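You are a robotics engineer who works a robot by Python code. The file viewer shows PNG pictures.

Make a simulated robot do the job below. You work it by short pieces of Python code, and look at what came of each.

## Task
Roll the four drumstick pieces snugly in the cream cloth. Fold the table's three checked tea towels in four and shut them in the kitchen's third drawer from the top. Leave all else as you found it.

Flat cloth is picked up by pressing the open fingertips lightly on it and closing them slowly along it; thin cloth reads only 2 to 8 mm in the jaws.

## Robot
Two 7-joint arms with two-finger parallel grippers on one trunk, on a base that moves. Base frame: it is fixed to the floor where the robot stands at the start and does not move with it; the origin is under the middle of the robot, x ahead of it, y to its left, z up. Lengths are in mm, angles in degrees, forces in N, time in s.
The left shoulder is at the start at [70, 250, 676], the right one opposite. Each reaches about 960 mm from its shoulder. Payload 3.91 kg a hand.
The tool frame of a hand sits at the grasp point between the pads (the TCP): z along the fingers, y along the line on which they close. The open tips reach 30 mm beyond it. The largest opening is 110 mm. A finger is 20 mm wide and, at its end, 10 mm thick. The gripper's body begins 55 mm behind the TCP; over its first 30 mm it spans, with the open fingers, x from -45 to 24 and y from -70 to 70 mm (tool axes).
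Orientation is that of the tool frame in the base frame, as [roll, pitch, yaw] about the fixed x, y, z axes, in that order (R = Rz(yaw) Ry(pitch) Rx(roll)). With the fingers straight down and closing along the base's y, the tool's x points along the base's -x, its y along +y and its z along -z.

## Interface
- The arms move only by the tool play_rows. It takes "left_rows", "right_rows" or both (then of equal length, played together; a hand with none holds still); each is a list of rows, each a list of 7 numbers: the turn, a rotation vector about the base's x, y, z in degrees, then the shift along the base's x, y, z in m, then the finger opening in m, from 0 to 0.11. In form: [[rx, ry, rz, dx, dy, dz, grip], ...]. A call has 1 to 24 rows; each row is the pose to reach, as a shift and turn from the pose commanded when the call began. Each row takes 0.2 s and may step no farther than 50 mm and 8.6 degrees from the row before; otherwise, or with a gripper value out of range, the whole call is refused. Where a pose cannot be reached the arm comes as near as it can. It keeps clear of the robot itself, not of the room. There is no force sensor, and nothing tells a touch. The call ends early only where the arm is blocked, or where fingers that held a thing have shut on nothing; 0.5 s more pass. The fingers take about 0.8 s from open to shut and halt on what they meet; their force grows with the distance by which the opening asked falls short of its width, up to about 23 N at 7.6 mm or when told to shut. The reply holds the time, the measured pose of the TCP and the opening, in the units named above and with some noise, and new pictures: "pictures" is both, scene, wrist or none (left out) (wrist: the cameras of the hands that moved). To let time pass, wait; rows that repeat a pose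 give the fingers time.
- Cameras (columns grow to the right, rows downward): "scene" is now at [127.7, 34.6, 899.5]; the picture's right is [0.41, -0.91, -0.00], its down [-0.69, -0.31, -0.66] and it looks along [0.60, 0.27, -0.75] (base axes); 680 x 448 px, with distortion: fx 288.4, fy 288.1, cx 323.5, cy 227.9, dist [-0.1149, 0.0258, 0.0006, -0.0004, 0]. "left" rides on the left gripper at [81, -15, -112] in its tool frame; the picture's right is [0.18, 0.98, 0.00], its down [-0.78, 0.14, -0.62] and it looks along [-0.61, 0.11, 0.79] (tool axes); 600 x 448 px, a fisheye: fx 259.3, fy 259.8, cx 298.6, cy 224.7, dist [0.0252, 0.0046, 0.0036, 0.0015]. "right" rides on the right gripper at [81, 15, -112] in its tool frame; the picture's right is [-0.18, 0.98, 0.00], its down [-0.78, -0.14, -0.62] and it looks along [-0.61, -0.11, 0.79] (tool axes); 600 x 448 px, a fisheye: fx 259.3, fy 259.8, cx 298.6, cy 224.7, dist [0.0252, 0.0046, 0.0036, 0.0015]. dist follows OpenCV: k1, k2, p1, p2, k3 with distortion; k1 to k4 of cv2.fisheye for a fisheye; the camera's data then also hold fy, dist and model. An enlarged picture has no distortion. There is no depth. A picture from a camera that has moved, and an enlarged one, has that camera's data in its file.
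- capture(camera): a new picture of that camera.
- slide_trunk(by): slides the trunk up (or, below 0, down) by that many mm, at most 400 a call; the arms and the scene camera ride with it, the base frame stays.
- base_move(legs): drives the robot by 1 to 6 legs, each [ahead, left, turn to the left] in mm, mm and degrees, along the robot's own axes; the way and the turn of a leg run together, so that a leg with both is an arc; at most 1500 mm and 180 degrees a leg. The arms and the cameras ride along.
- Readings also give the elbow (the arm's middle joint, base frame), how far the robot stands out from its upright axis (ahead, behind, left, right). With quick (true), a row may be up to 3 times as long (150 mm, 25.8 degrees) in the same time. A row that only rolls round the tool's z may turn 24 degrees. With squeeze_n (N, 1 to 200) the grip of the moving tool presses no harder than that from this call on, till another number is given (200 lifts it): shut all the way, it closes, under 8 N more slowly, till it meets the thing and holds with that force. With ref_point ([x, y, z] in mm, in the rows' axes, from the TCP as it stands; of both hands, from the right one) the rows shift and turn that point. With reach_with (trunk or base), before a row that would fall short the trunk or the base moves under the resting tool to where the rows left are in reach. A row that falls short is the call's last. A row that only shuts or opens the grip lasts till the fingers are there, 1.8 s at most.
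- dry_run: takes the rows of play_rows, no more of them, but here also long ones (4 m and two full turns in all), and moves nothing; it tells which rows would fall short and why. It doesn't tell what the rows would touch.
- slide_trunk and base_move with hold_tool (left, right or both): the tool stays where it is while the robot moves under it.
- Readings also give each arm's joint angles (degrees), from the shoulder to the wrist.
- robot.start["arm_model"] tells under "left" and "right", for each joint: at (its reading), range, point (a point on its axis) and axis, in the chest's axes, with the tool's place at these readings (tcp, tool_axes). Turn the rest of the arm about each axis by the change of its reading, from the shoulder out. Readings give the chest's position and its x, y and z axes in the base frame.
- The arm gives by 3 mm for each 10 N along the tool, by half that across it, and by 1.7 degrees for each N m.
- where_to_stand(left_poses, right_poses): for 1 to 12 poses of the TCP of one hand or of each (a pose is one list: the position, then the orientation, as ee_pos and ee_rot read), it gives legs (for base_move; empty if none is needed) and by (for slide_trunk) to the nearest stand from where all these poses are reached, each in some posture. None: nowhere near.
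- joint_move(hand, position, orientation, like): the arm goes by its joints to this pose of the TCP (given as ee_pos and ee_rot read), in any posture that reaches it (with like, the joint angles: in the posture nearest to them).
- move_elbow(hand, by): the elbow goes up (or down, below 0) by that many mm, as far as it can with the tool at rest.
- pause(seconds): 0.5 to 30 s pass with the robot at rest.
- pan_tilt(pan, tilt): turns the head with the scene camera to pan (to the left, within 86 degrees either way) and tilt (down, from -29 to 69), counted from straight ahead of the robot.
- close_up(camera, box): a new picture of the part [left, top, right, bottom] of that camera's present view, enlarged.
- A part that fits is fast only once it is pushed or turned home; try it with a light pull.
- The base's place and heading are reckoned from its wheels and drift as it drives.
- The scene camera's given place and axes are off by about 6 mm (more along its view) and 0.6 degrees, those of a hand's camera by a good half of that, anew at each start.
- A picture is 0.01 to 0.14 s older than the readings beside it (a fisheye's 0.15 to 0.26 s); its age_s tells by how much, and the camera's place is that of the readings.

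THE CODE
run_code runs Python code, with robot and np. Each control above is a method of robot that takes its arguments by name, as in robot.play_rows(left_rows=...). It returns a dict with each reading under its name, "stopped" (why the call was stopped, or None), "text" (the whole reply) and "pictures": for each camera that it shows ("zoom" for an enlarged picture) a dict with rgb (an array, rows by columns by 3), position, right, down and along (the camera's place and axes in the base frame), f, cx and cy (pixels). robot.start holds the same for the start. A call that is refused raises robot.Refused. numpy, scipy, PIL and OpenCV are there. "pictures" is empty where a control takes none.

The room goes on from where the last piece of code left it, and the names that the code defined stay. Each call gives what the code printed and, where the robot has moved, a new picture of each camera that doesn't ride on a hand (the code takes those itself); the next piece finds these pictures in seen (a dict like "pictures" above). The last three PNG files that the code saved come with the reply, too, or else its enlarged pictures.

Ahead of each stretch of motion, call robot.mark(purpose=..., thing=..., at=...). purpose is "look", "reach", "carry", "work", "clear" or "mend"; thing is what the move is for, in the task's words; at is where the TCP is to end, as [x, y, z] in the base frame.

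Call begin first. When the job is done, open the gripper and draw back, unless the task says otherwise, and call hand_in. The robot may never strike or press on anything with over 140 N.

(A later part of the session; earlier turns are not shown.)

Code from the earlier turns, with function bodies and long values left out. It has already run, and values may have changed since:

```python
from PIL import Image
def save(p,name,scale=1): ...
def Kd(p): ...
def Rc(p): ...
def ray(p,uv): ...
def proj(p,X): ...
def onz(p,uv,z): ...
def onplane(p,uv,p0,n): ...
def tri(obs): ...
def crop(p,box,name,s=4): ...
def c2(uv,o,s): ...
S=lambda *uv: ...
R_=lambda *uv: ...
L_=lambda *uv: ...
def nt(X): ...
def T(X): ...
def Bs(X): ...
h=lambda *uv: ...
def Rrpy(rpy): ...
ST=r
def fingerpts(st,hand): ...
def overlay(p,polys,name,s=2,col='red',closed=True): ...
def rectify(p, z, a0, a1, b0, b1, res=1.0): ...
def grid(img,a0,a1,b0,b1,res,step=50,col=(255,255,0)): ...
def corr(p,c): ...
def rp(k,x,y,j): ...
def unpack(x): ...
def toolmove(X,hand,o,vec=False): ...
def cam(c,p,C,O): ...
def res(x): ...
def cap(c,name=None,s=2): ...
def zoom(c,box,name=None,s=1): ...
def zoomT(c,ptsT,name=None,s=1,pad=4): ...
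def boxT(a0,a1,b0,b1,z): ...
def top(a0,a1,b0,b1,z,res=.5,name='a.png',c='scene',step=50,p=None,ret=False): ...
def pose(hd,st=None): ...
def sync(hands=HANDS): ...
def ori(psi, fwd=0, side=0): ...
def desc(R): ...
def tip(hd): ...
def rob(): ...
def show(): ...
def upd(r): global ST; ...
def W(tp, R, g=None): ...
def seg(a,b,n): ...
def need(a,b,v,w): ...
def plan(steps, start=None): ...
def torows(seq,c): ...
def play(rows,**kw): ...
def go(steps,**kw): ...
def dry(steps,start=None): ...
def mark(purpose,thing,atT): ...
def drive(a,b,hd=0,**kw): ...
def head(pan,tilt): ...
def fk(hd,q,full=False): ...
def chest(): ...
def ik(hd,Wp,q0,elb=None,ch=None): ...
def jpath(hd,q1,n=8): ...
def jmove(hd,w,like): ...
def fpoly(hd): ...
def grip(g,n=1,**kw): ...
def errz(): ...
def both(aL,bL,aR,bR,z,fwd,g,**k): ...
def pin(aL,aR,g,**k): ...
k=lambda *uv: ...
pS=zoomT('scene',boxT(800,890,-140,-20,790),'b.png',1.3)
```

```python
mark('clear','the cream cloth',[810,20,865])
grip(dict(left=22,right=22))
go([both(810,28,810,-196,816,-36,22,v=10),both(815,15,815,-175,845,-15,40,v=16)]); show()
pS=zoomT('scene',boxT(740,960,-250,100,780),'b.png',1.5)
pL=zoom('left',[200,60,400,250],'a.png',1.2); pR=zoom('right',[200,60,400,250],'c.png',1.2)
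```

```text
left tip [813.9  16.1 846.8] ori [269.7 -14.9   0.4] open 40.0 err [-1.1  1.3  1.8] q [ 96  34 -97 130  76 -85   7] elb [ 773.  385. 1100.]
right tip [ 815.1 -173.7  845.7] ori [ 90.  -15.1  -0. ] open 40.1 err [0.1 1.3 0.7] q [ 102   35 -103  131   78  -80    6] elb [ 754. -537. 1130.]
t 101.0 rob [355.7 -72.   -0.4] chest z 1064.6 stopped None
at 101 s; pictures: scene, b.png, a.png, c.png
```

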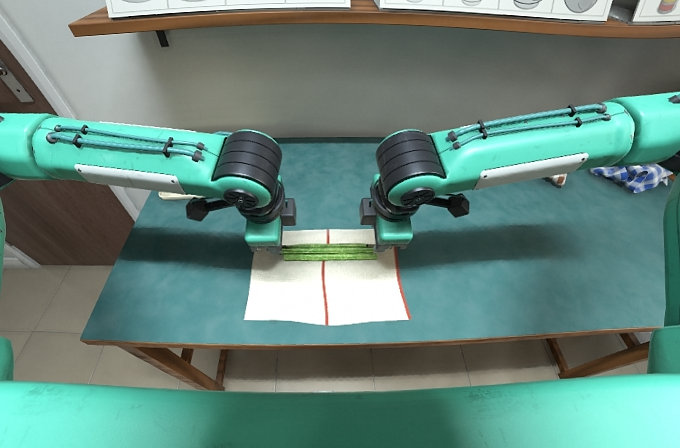

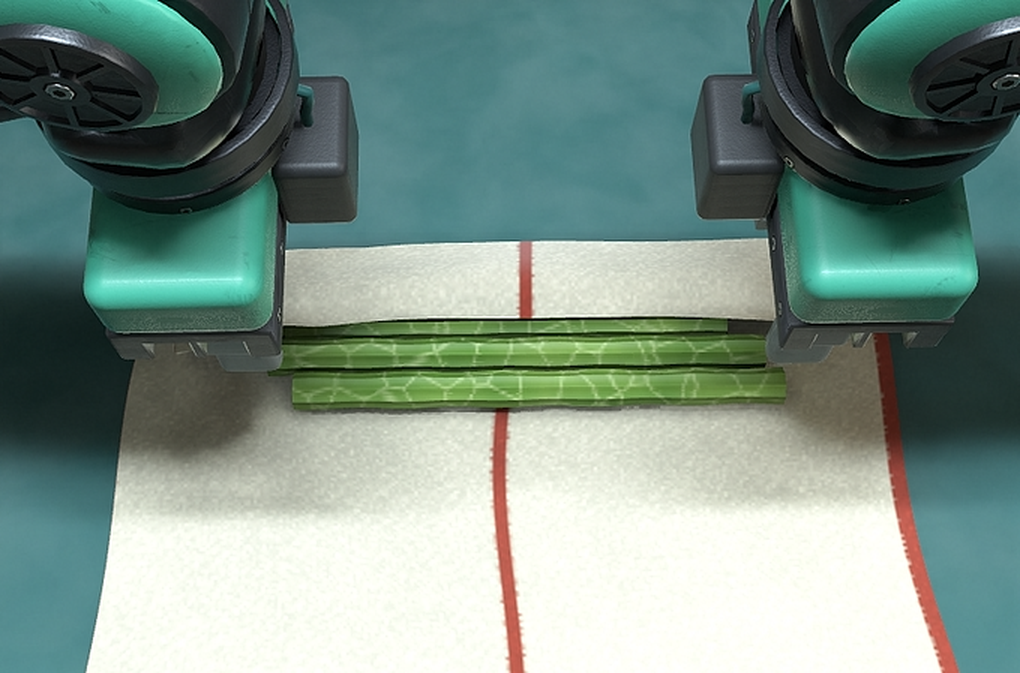

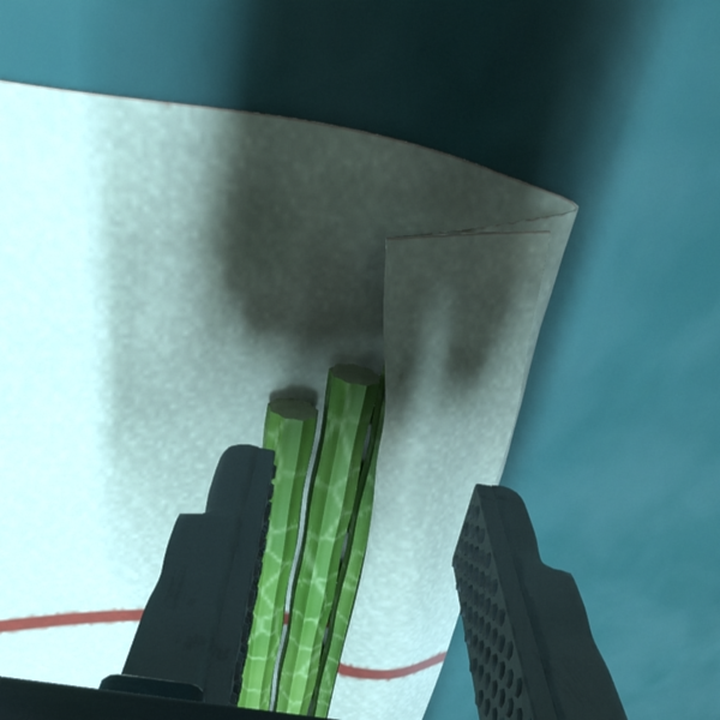

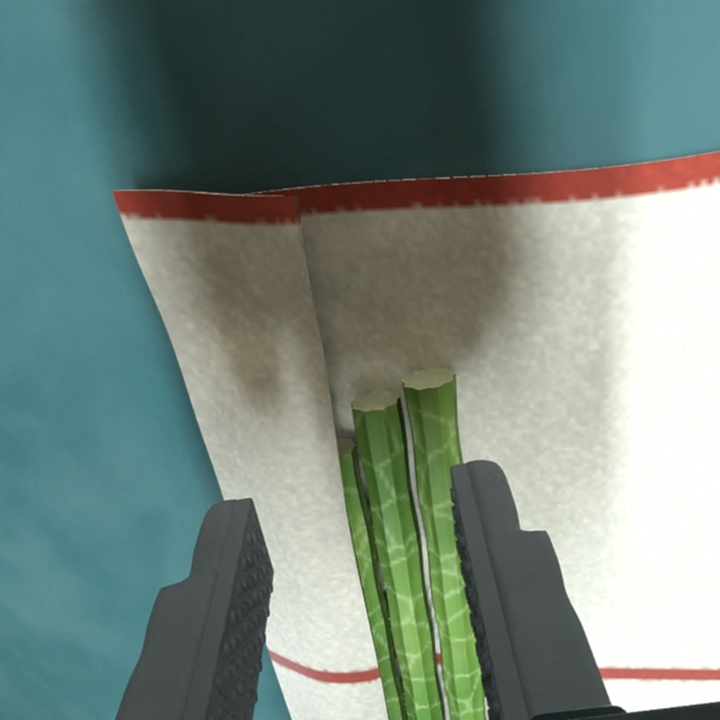

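```python
top(780,920,-40,110,780,.2,'a.png',step=10,p=pL); top(780,920,-270,-120,780,.2,'c.png',step=10,p=pR)
print(T(onz(pS,[k(525,242),k(525,318)],781)),T(onz(pS,[k(525,318)],794)),T(onz(pS,[k(525,388),k(525,352)],785)))
```

```text
[[885.5 -82.5 781. ]
 [846.6 -81.4 781. ]] [[837.3 -80.9 794. ]] [[810.7 -80.3 785. ]
 [827.4 -80.8 785. ]]
at 101 s; pictures: a.png, c.png
```

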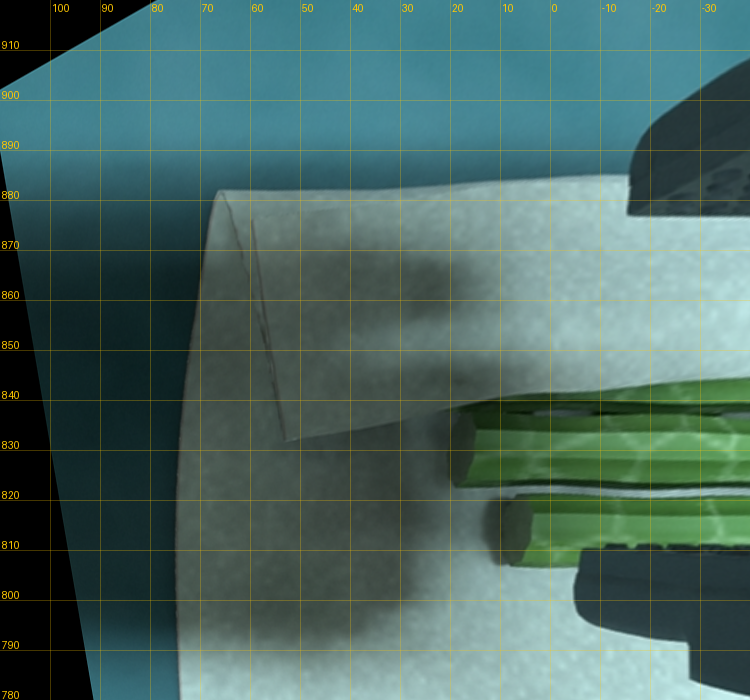

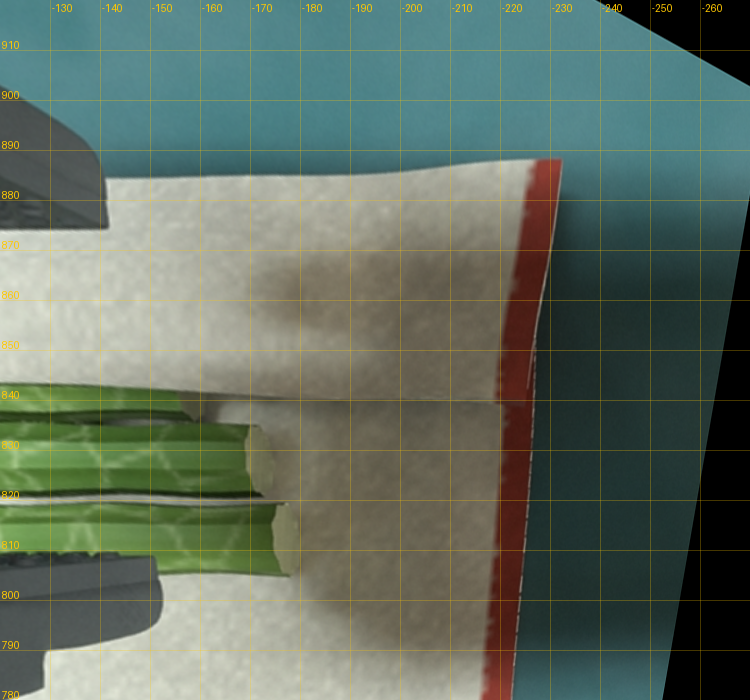

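```python
def two(aL,bL,zL,gL,aR,bR,zR,gR,side=0,fwd=0,pl=0,pr=0,**k): return dict(left=W([aL,bL,zL],ori(pl,fwd,side),gL),right=W([aR,bR,zR],ori(pr,fwd,-side),gR),**k)
mark('mend','the cream cloth',[945,42,807])
go([two(850,35,835,55,855,-200,835,52,pl=-40,pr=40,fwd=-5),two(879,42,800,59,882,-209.5,800,54,side=.7)]); show()
pL=zoom('left',[200,60,400,290]); overlay(pL,fpoly('left'),'a.png',1); pR=zoom('right',[200,60,400,290]); overlay(pR,fpoly('right'),'c.png',1)
go([two(879,42,784,59,882,-209.5,784,54,side=.7,v=8),two(879,42,777.3,59,882,-209.5,777.7,54,side=.7,v=3)]); print(errz())
pS=zoomT('scene',boxT(740,960,-250,100,780),'b.png',1.5)
```

```text
left tip [878.3  42.5 801.4] ori [359.8  -0.3   0.8] open 59.0 err [-0.9  0.6  1.4] q [ 88  36 -94 112  86 -85  76] elb [ 766.  399. 1052.]
right tip [ 882.  -208.9  800. ] ori [359.9  -0.   -0.9] open 55.2 err [0.  0.5 0. ] q [  93   38 -101  112   89  -80   72] elb [ 749. -554. 1081.]
t 104.1 rob [355.8 -72.1  -0.4] chest z 1066.9 stopped None
({'left': 0.9, 'right': 0.5}, {'left': 778.2, 'right': 778.2})
at 106 s; pictures: scene, a.png, c.png, b.png
```

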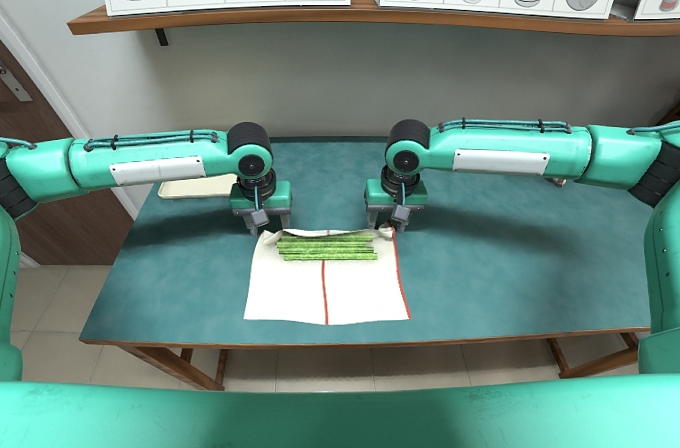

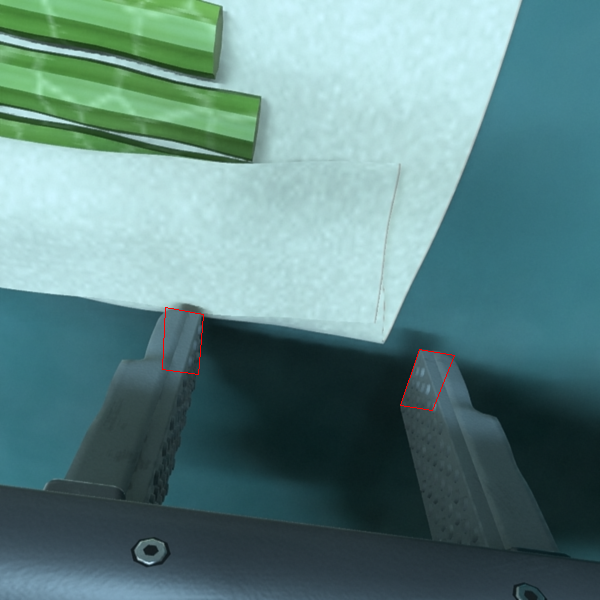

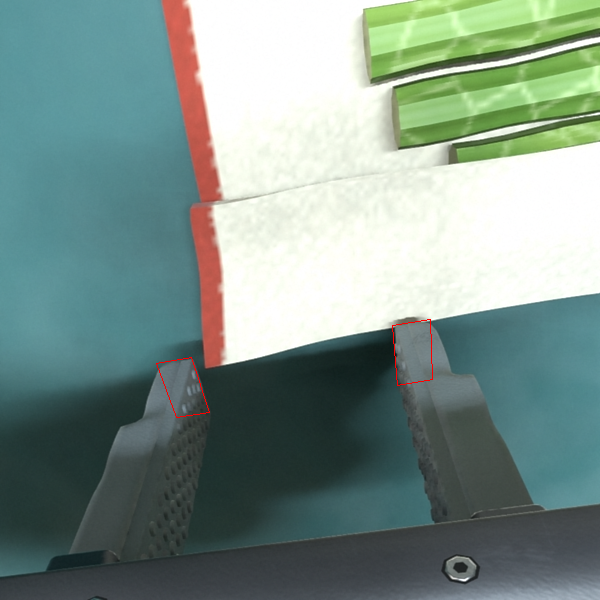

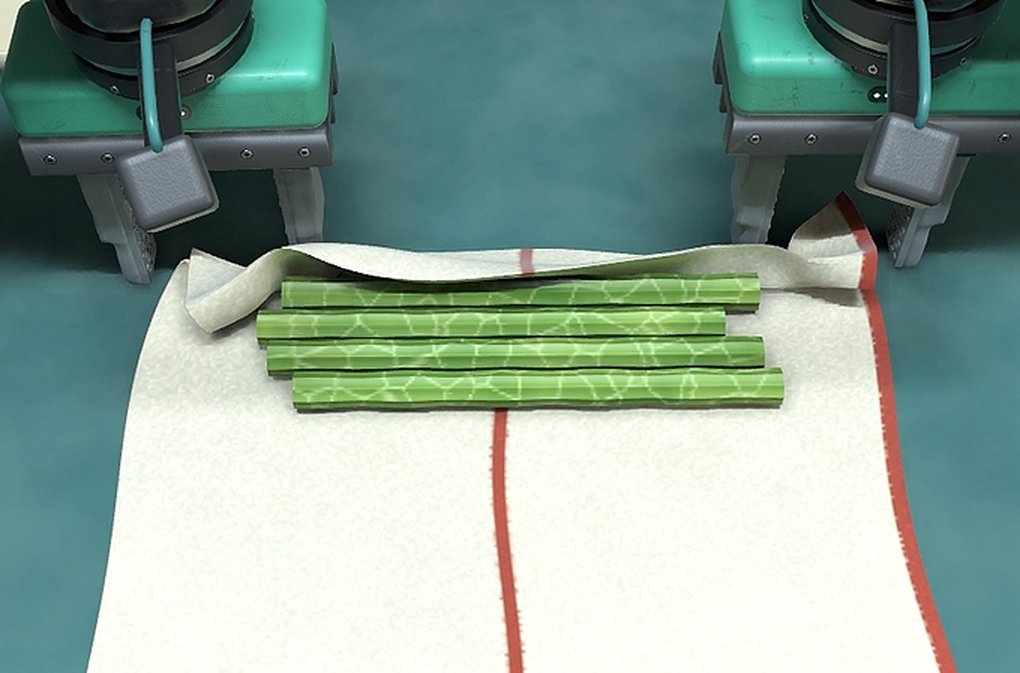

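```python
go([two(884,42,776.6,59,887,-209.5,777.2,54,side=.7,v=3),two(925,43,776.3,59,926,-210.5,776.9,54,side=.7,v=8)]); print(errz())
pS=zoomT('scene',boxT(780,1000,-250,100,780),'b.png',1.5)
pL=zoom('left',[200,60,400,290],'a.png'); pR=zoom('right',[200,60,400,290],'c.png')
```

```text
({'left': 1.6, 'right': 0.2}, {'left': 777.9, 'right': 777.1})
at 108 s; pictures: scene, b.png, a.png, c.png
```

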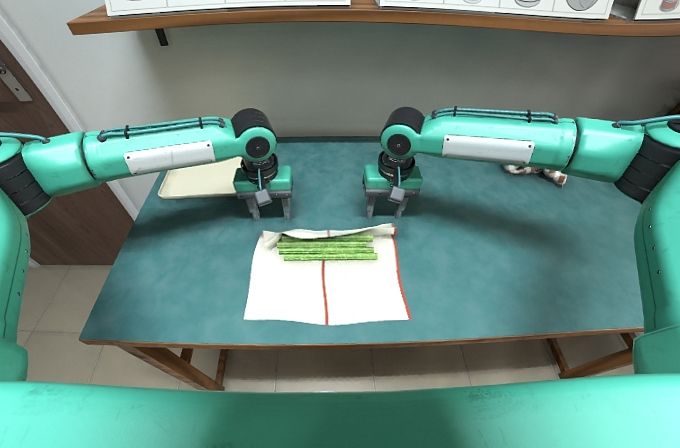

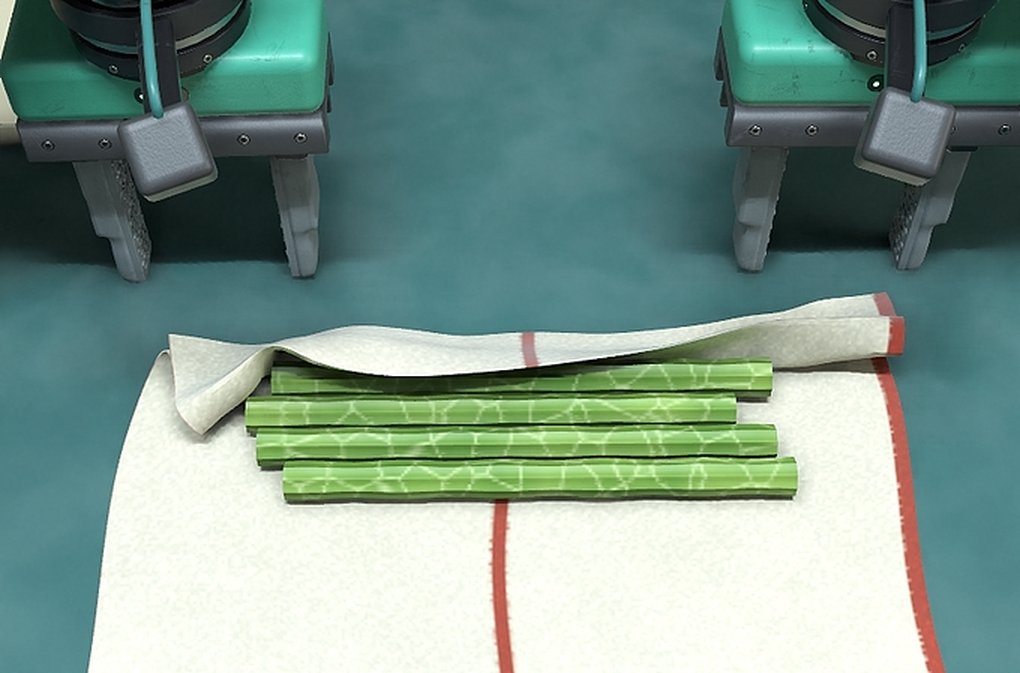

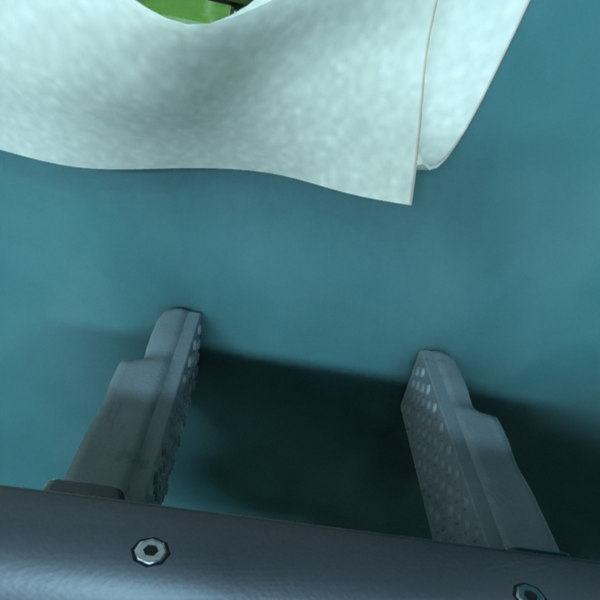

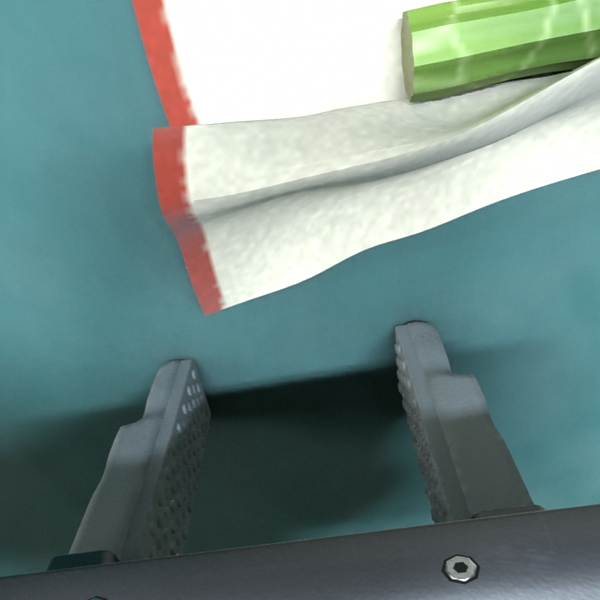

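```python
pL=zoom('left',[180,20,420,260],'b.png',1.5); pR=zoom('right',[180,20,420,260])
A=rectify(pL,779,810,940,-40,110,.22); B=rectify(pR,779,810,940,-270,-120,.22)
Image.fromarray(np.hstack([np.array(grid(A,810,940,-40,110,.22,10,(255,200,0))),np.array(grid(B,810,940,-270,-120,.22,10,(255,200,0)))])).save('a.png')
z1=zoomT('scene',boxT(820,920,-20,90,785)); z2=zoomT('scene',boxT(820,920,-250,-140,785))
Image.fromarray(np.hstack([z1['rgb'],z2['rgb']])).save('c.png')
```

```text
at 108 s; pictures: b.png, a.png, c.png
```

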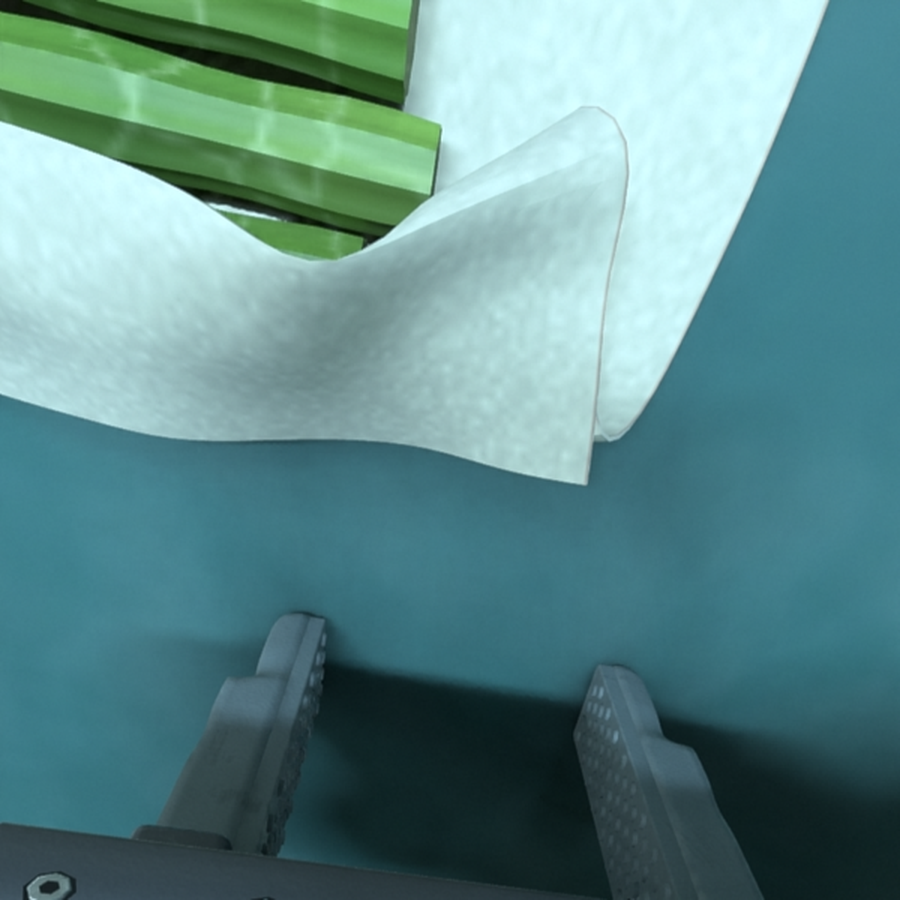

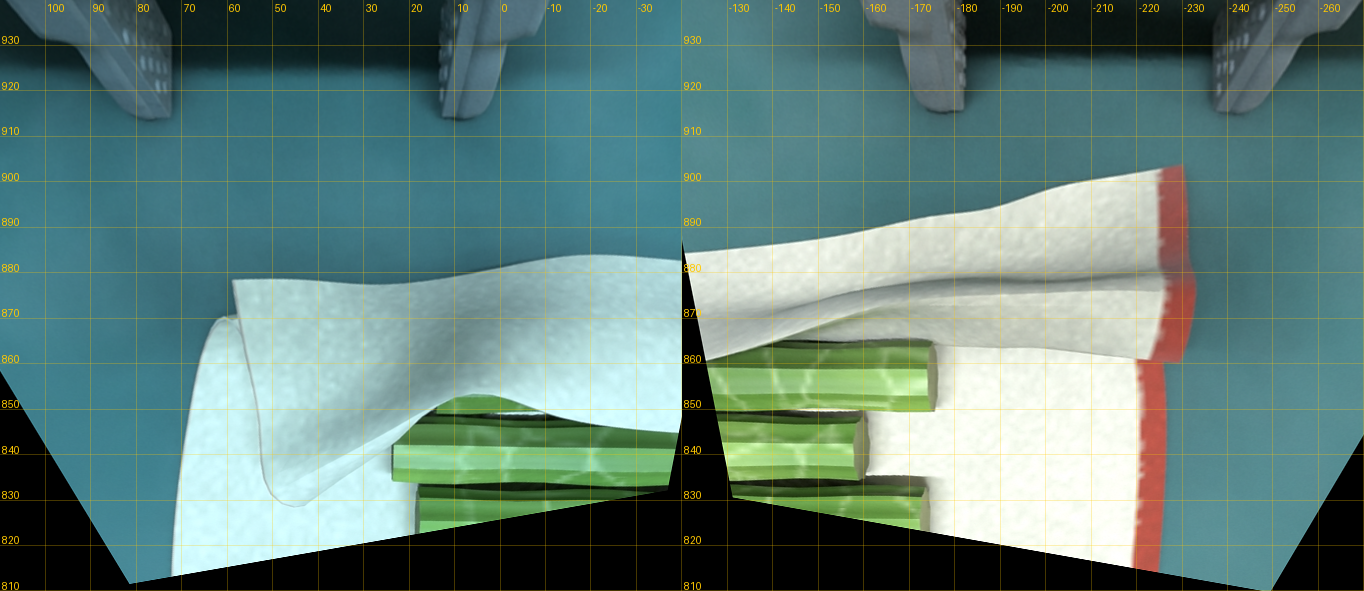

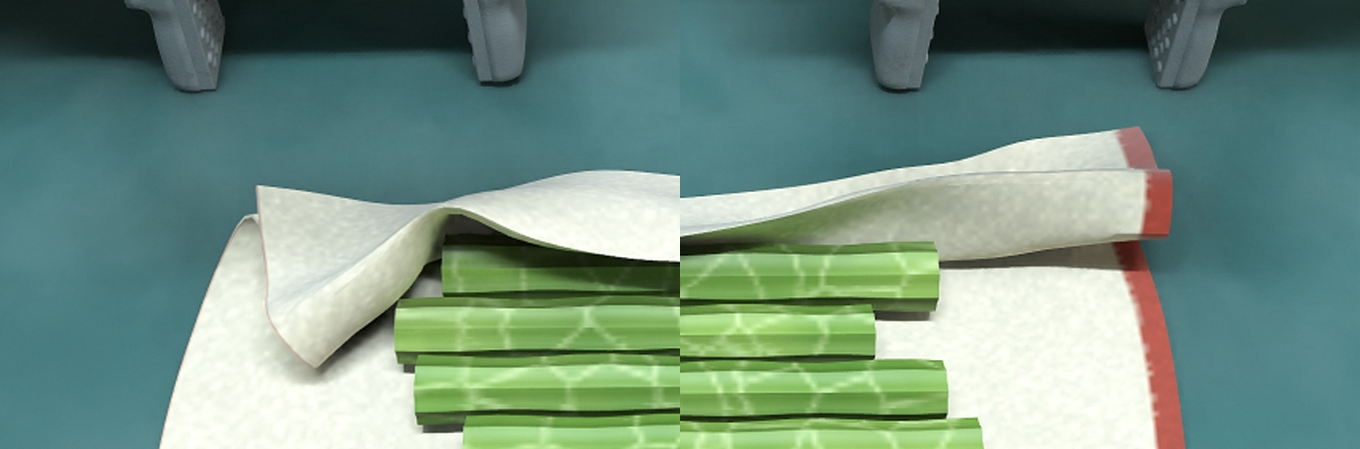

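```python
X,e=tri([(pL,k(586,485)),(z1,(257,186))]); print(T(X),e)
X,e=tri([(pR,proj(pR,Bs([903.5,-230.5,779]))[0]),(z2,(459,127))]); print(T(X),e)
mark('mend','the cream cloth',[930,38,806])
go([two(912,42,792,56,915,-209,790,54,v=14),two(881,38,791,54,890,-208,788,54,v=16),two(880.5,38,781,54,890,-208,781,54,v=6),two(880.5,38,775.6,54,890,-208,775.6,54,v=3)]); print(errz())
go([two(905,39,775.6,54,910,-208,775.6,54,v=6)]); print(errz())
pS=zoomT('scene',boxT(780,1000,-250,100,780),'b.png',1.5)
pL=zoom('left',[200,60,400,290],'a.png'); pR=zoom('right',[200,60,400,290],'c.png')
```

```text
[876.   57.2 789.3] [0.5, 0.5]
[ 905.6 -232.   774. ] [0.3, 0.3]
({'left': 2.8, 'right': 2.5}, {'left': 778.4, 'right': 778.1})
({'left': 2.3, 'right': 1.9}, {'left': 777.9, 'right': 777.5})
at 111 s; pictures: scene, b.png, a.png, c.png
```

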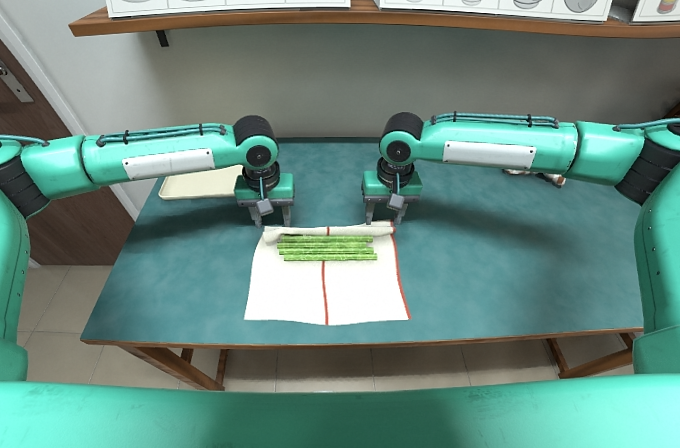

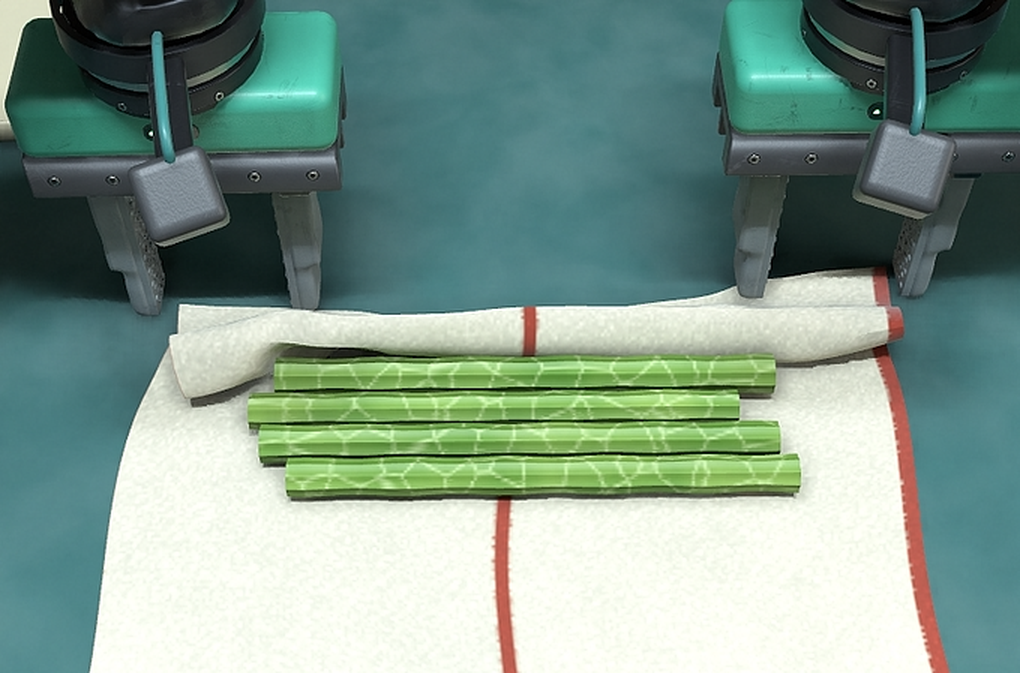

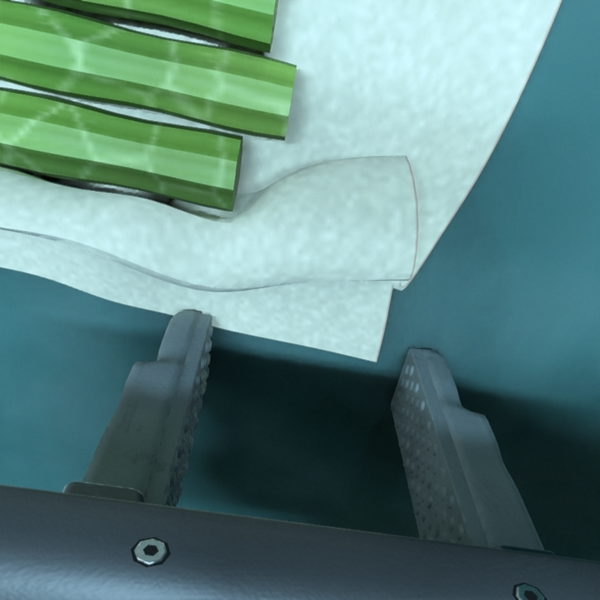

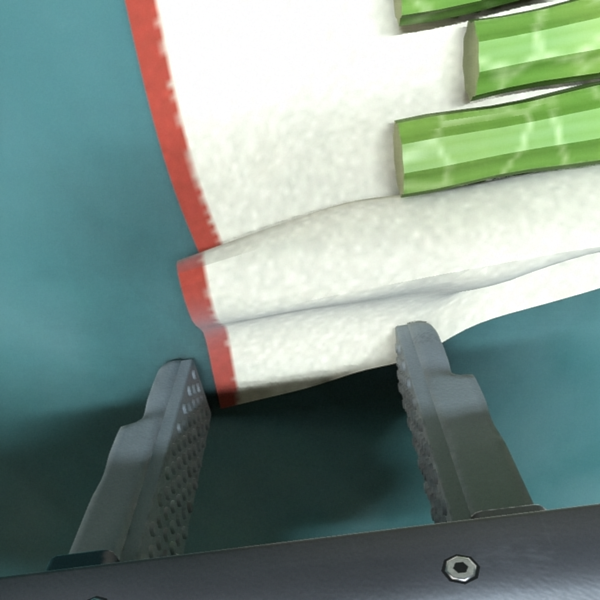

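```python
mark('work','the cream cloth',[894,13,806])
go([two(903,39,782,54,909,-208,782,54,v=6),two(892,38,781,54,901,-208,781,54,v=8,side=.3),two(892,38,775.6,54,901,-208,775.6,54,v=3,side=.3)]); print(errz())
go([two(892,27,775.6,32,901,-197,775.6,32,n=5,side=.3)]); print(errz(),ST['left_opening'],ST['right_opening'])
pS=zoomT('scene',boxT(780,1000,-250,100,780),'b.png',1.5)
pL=zoom('left',[200,60,400,290],'a.png'); pR=zoom('right',[200,60,400,290],'c.png')
```

```text
({'left': 2.4, 'right': 2.1}, {'left': 778.0, 'right': 777.7})
({'left': 2.4, 'right': 2.5}, {'left': 778.0, 'right': 778.1}) 31.0 29.9
at 114 s; pictures: scene, b.png, a.png, c.png
```

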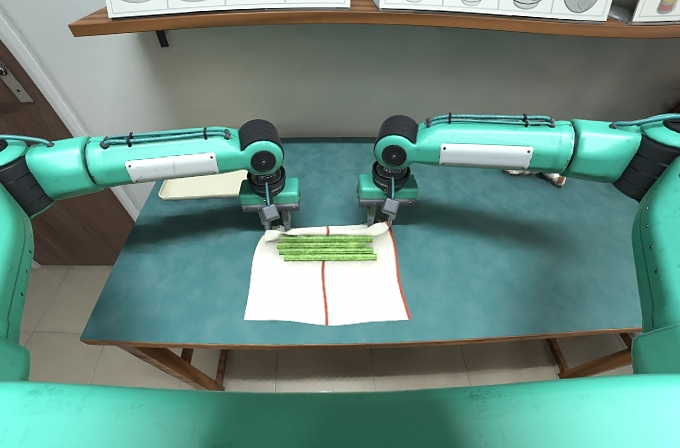

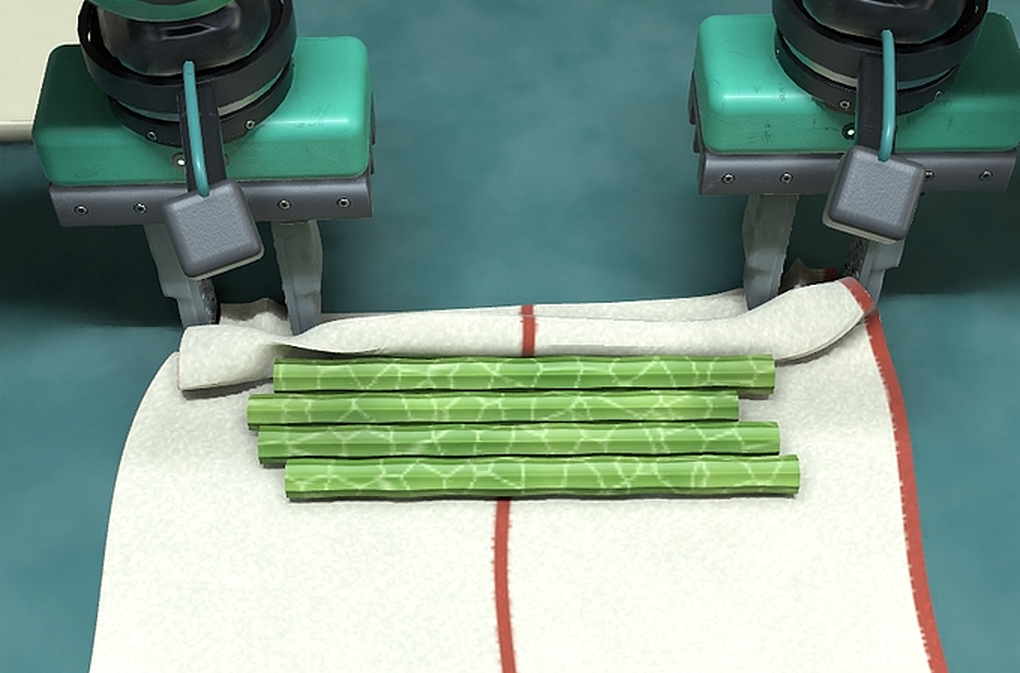

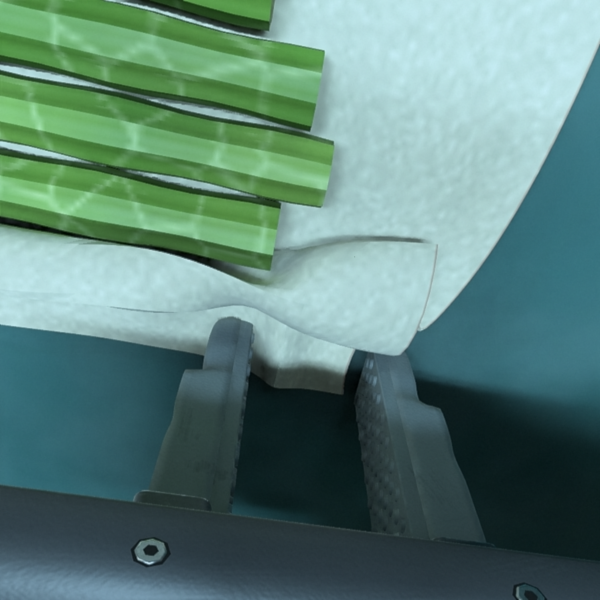

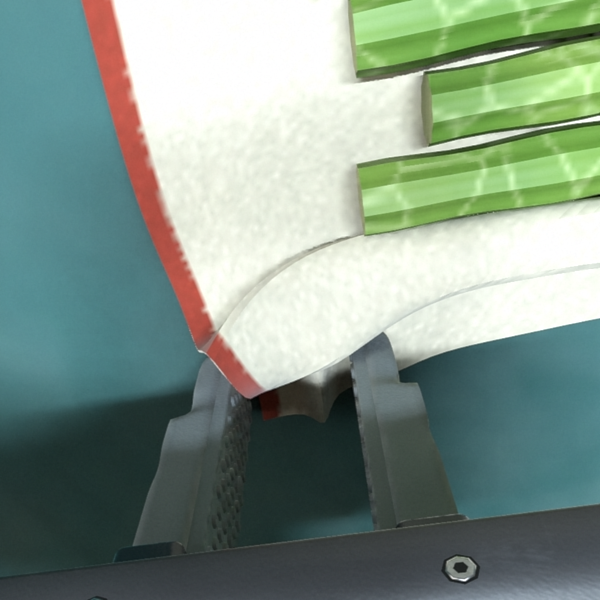

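```python
go([two(892,19,775.6,15,901,-189,775.6,15,n=4,side=.3),two(892,14,775.6,0,901,-184,775.6,0,n=1,side=.3),two(892,14,775.6,0,901,-184,775.6,0,n=2,side=.3)]); print(errz(),ST['left_opening'],ST['right_opening'])
mark('work','the cream cloth',[895,18,875])
go([two(897,16,800,0,903,-186,800,0,v=12),two(895,18,845,0,897,-188,845,0,v=18)]); show()
pS=zoomT('scene',boxT(780,1000,-250,100,780)+[[900,0,880]],'b.png',1.5)
pL=zoom('left',[200,60,400,290],'a.png'); pR=zoom('right',[200,60,400,290],'c.png')
```

```text
({'left': 2.7, 'right': 3.7}, {'left': 778.3, 'right': 779.3}) 2.2 5.3
left tip [894.3  19.  846.3] ori [359.8   0.    0. ] open 2.2 err [-0.7  1.   1.3] q [ 92  32 -92 108  92 -88  76] elb [ 782.  373. 1078.]
right tip [ 896.6 -187.   845. ] ori [359.8   0.1   0.2] open 2.8 err [-0.3  1.1  0. ] q [ 98  34 -99 108  94 -84  73] elb [ 762. -531. 1107.]
t 117.7 rob [355.7 -72.   -0.4] chest z 1063.9 stopped None
at 118 s; pictures: scene, b.png, a.png, c.png
```

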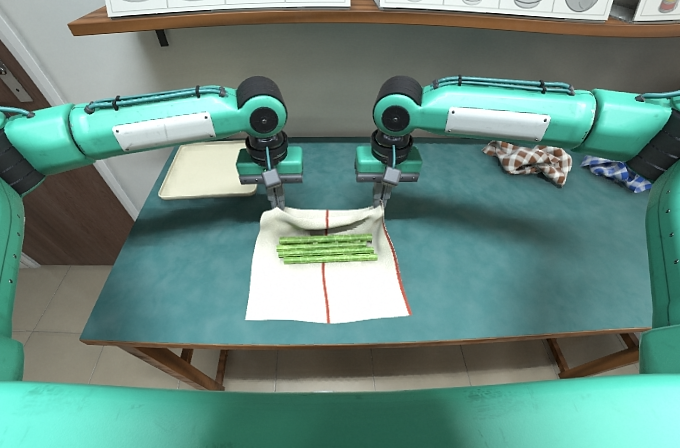

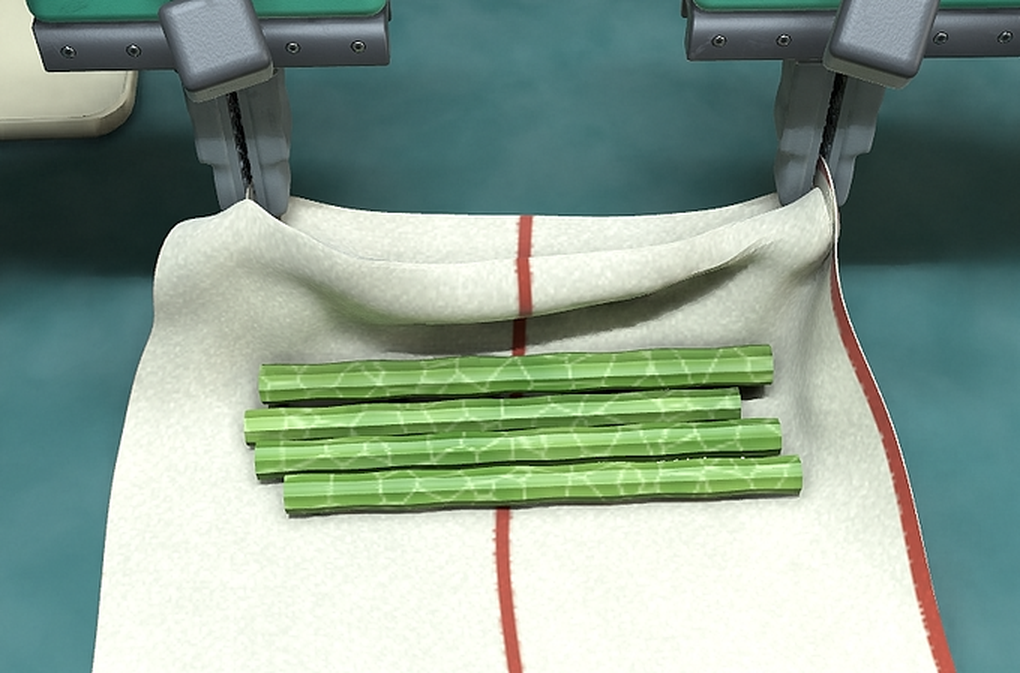

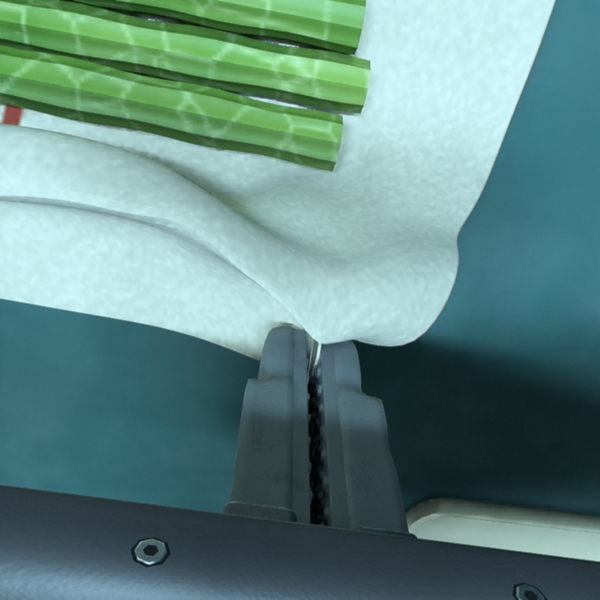

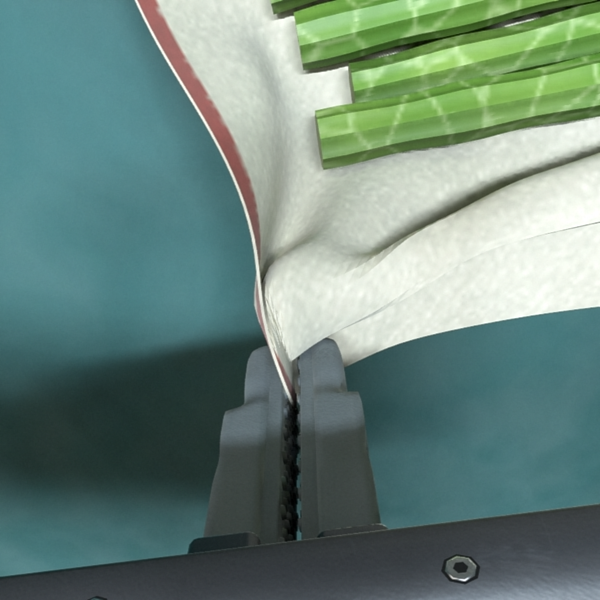

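```python
z1=zoomT('scene',boxT(870,920,-20,70,830)+[[895,19,870]]); z2=zoomT('scene',boxT(870,920,-225,-135,830)+[[895,-187,870]])
z3=zoom('left',[250,150,350,250]); z4=zoom('right',[250,150,350,250])
def sheet(ims,name,cols=2):
    ims=[Image.fromarray(i['rgb'] if isinstance(i,dict) else np.array(i)) for i in ims]; rows=[ims[i:i+cols] for i in range(0,len(ims),cols)]
    Wd=max(sum(i.width for i in r) for r in rows); Ht=sum(max(i.height for i in r) for r in rows); S=Image.new('RGB',(Wd,Ht)); y=0
    for r in rows:
        x=0
        for i in r: S.paste(i,(x,y)); x+=i.width
        y+=max(i.height for i in r)
    S.save(name)
sheet([z1,z2,z3,z4],'a.png')
sheet([cap('left'),cap('right')],'b.png')
```

```text
at 118 s; pictures: a.png, b.png
```

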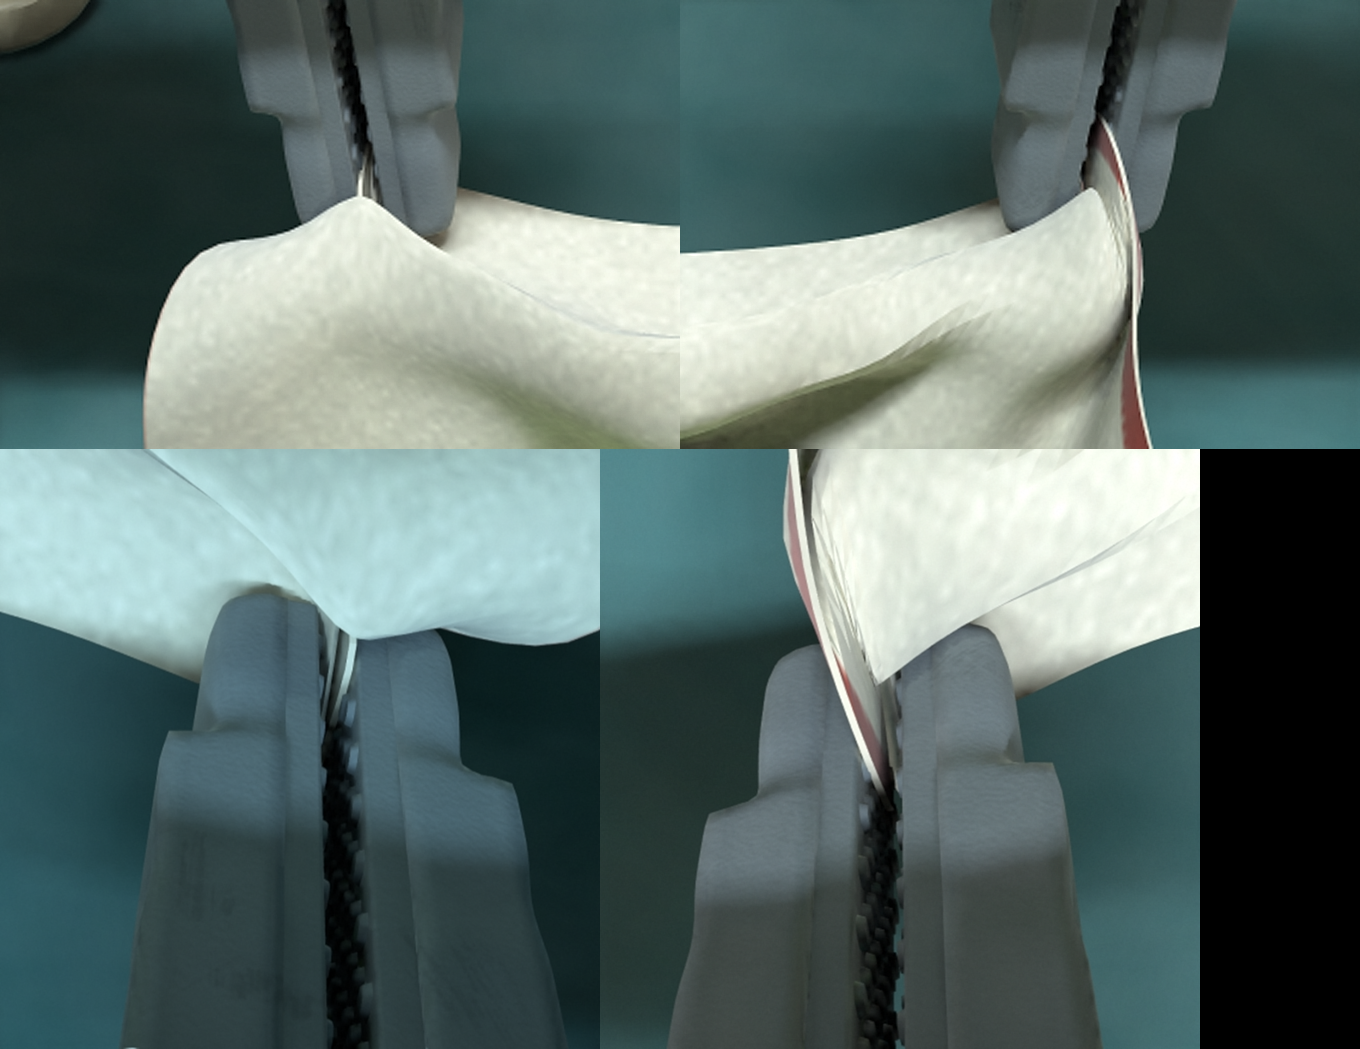

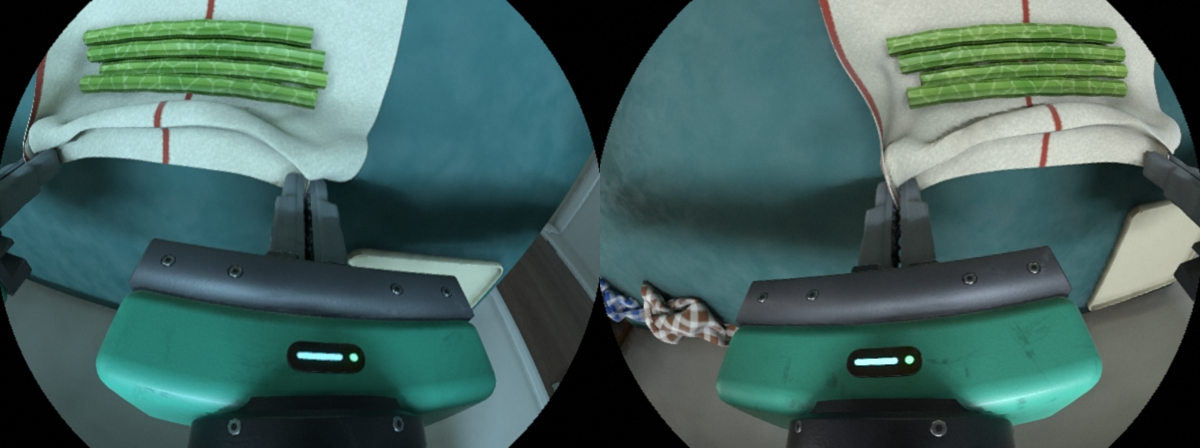

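```python
mark('work','the cream cloth',[815,14,880])
go([two(868,17,866,0,868,-187,866,0,pl=18,pr=-18,side=5,v=14),two(822,13,856,0,822,-183,856,0,pl=42,pr=-42,side=12,v=14)]); show()
pS=zoomT('scene',boxT(720,940,-250,100,780)+[[850,0,880]],'b.png',1.5)
sheet([cap('left'),cap('right')],'a.png')
```

```text
left tip [821.3  13.5 857.7] ori [41.7  0.1 12. ] open 2.3 err [-0.7  0.6  1.7] q [ 90  41 -88 123  92 -79 124] elb [ 750.  424. 1066.]
right tip [ 821.5 -182.2  856.7] ori [317.9  -0.  -12. ] open 2.8 err [-0.5  0.8  0.7] q [ 97  44 -96 123  96 -74 120] elb [ 722. -586. 1100.]
t 119.6 rob [355.8 -72.1  -0.4] chest z 1064.9 stopped None
at 120 s; pictures: scene, b.png, a.png
```

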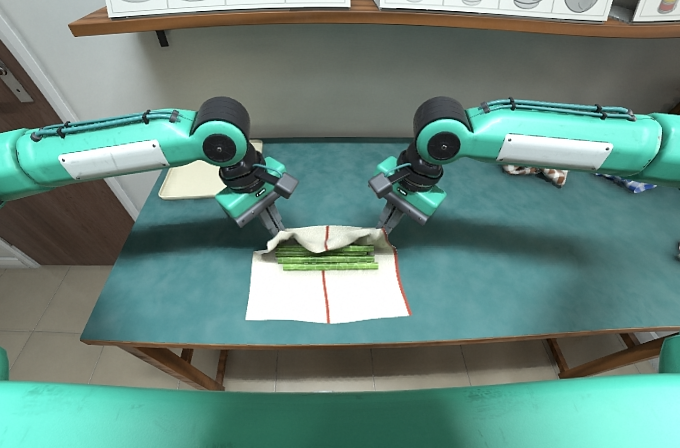

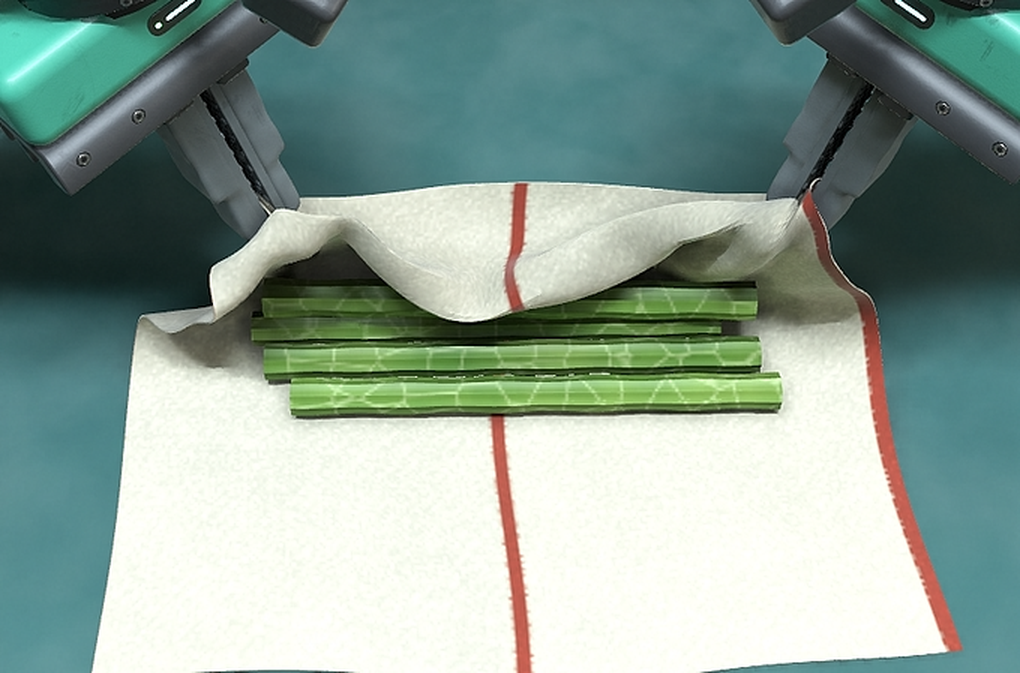

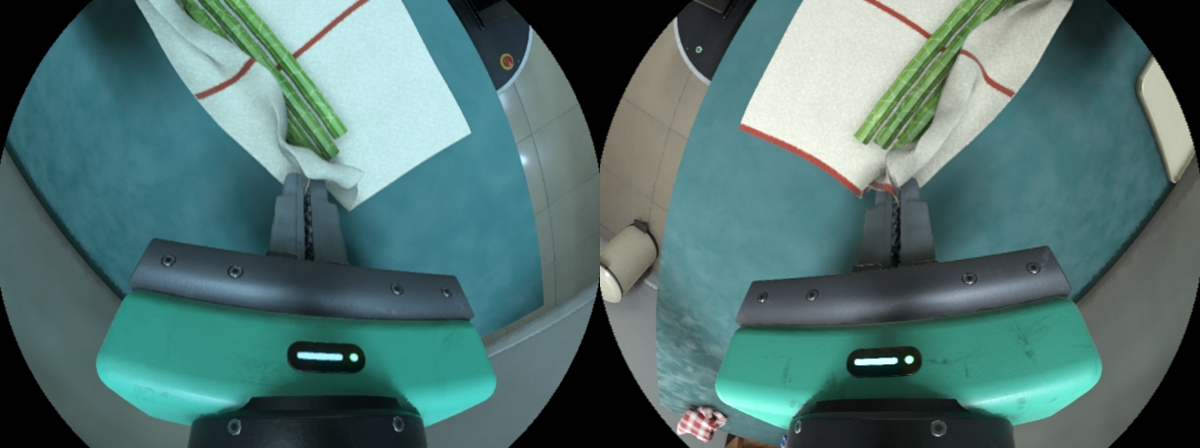

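```python
go([two(795,16,835,0,795,-185,835,0,pl=50,pr=-50,side=15,v=12),two(772,17,812,0,772,-186,812,0,pl=55,pr=-55,side=16,v=10)]); show()
pS=zoomT('scene',boxT(700,900,-250,100,780)+[[850,0,850]],'b.png',1.5)
sheet([zoom('left',[130,0,430,260]),zoom('right',[170,0,470,260])],'a.png')
```

```text
left tip [770.9  17.7 813.2] ori [54.9 -0.3 15.8] open 2.3 err [-1.2  0.6  1.3] q [ 84  45 -90 132  84 -74 142] elb [ 729.  446. 1033.]
right tip [ 771.5 -185.2  811.9] ori [304.7  -0.1 -15.8] open 2.8 err [-0.6  0.9 -0. ] q [ 92  48 -99 132  87 -68 138] elb [ 703. -608. 1069.]
t 121.7 rob [355.8 -72.1  -0.4] chest z 1064.6 stopped None
at 122 s; pictures: scene, b.png, a.png
```

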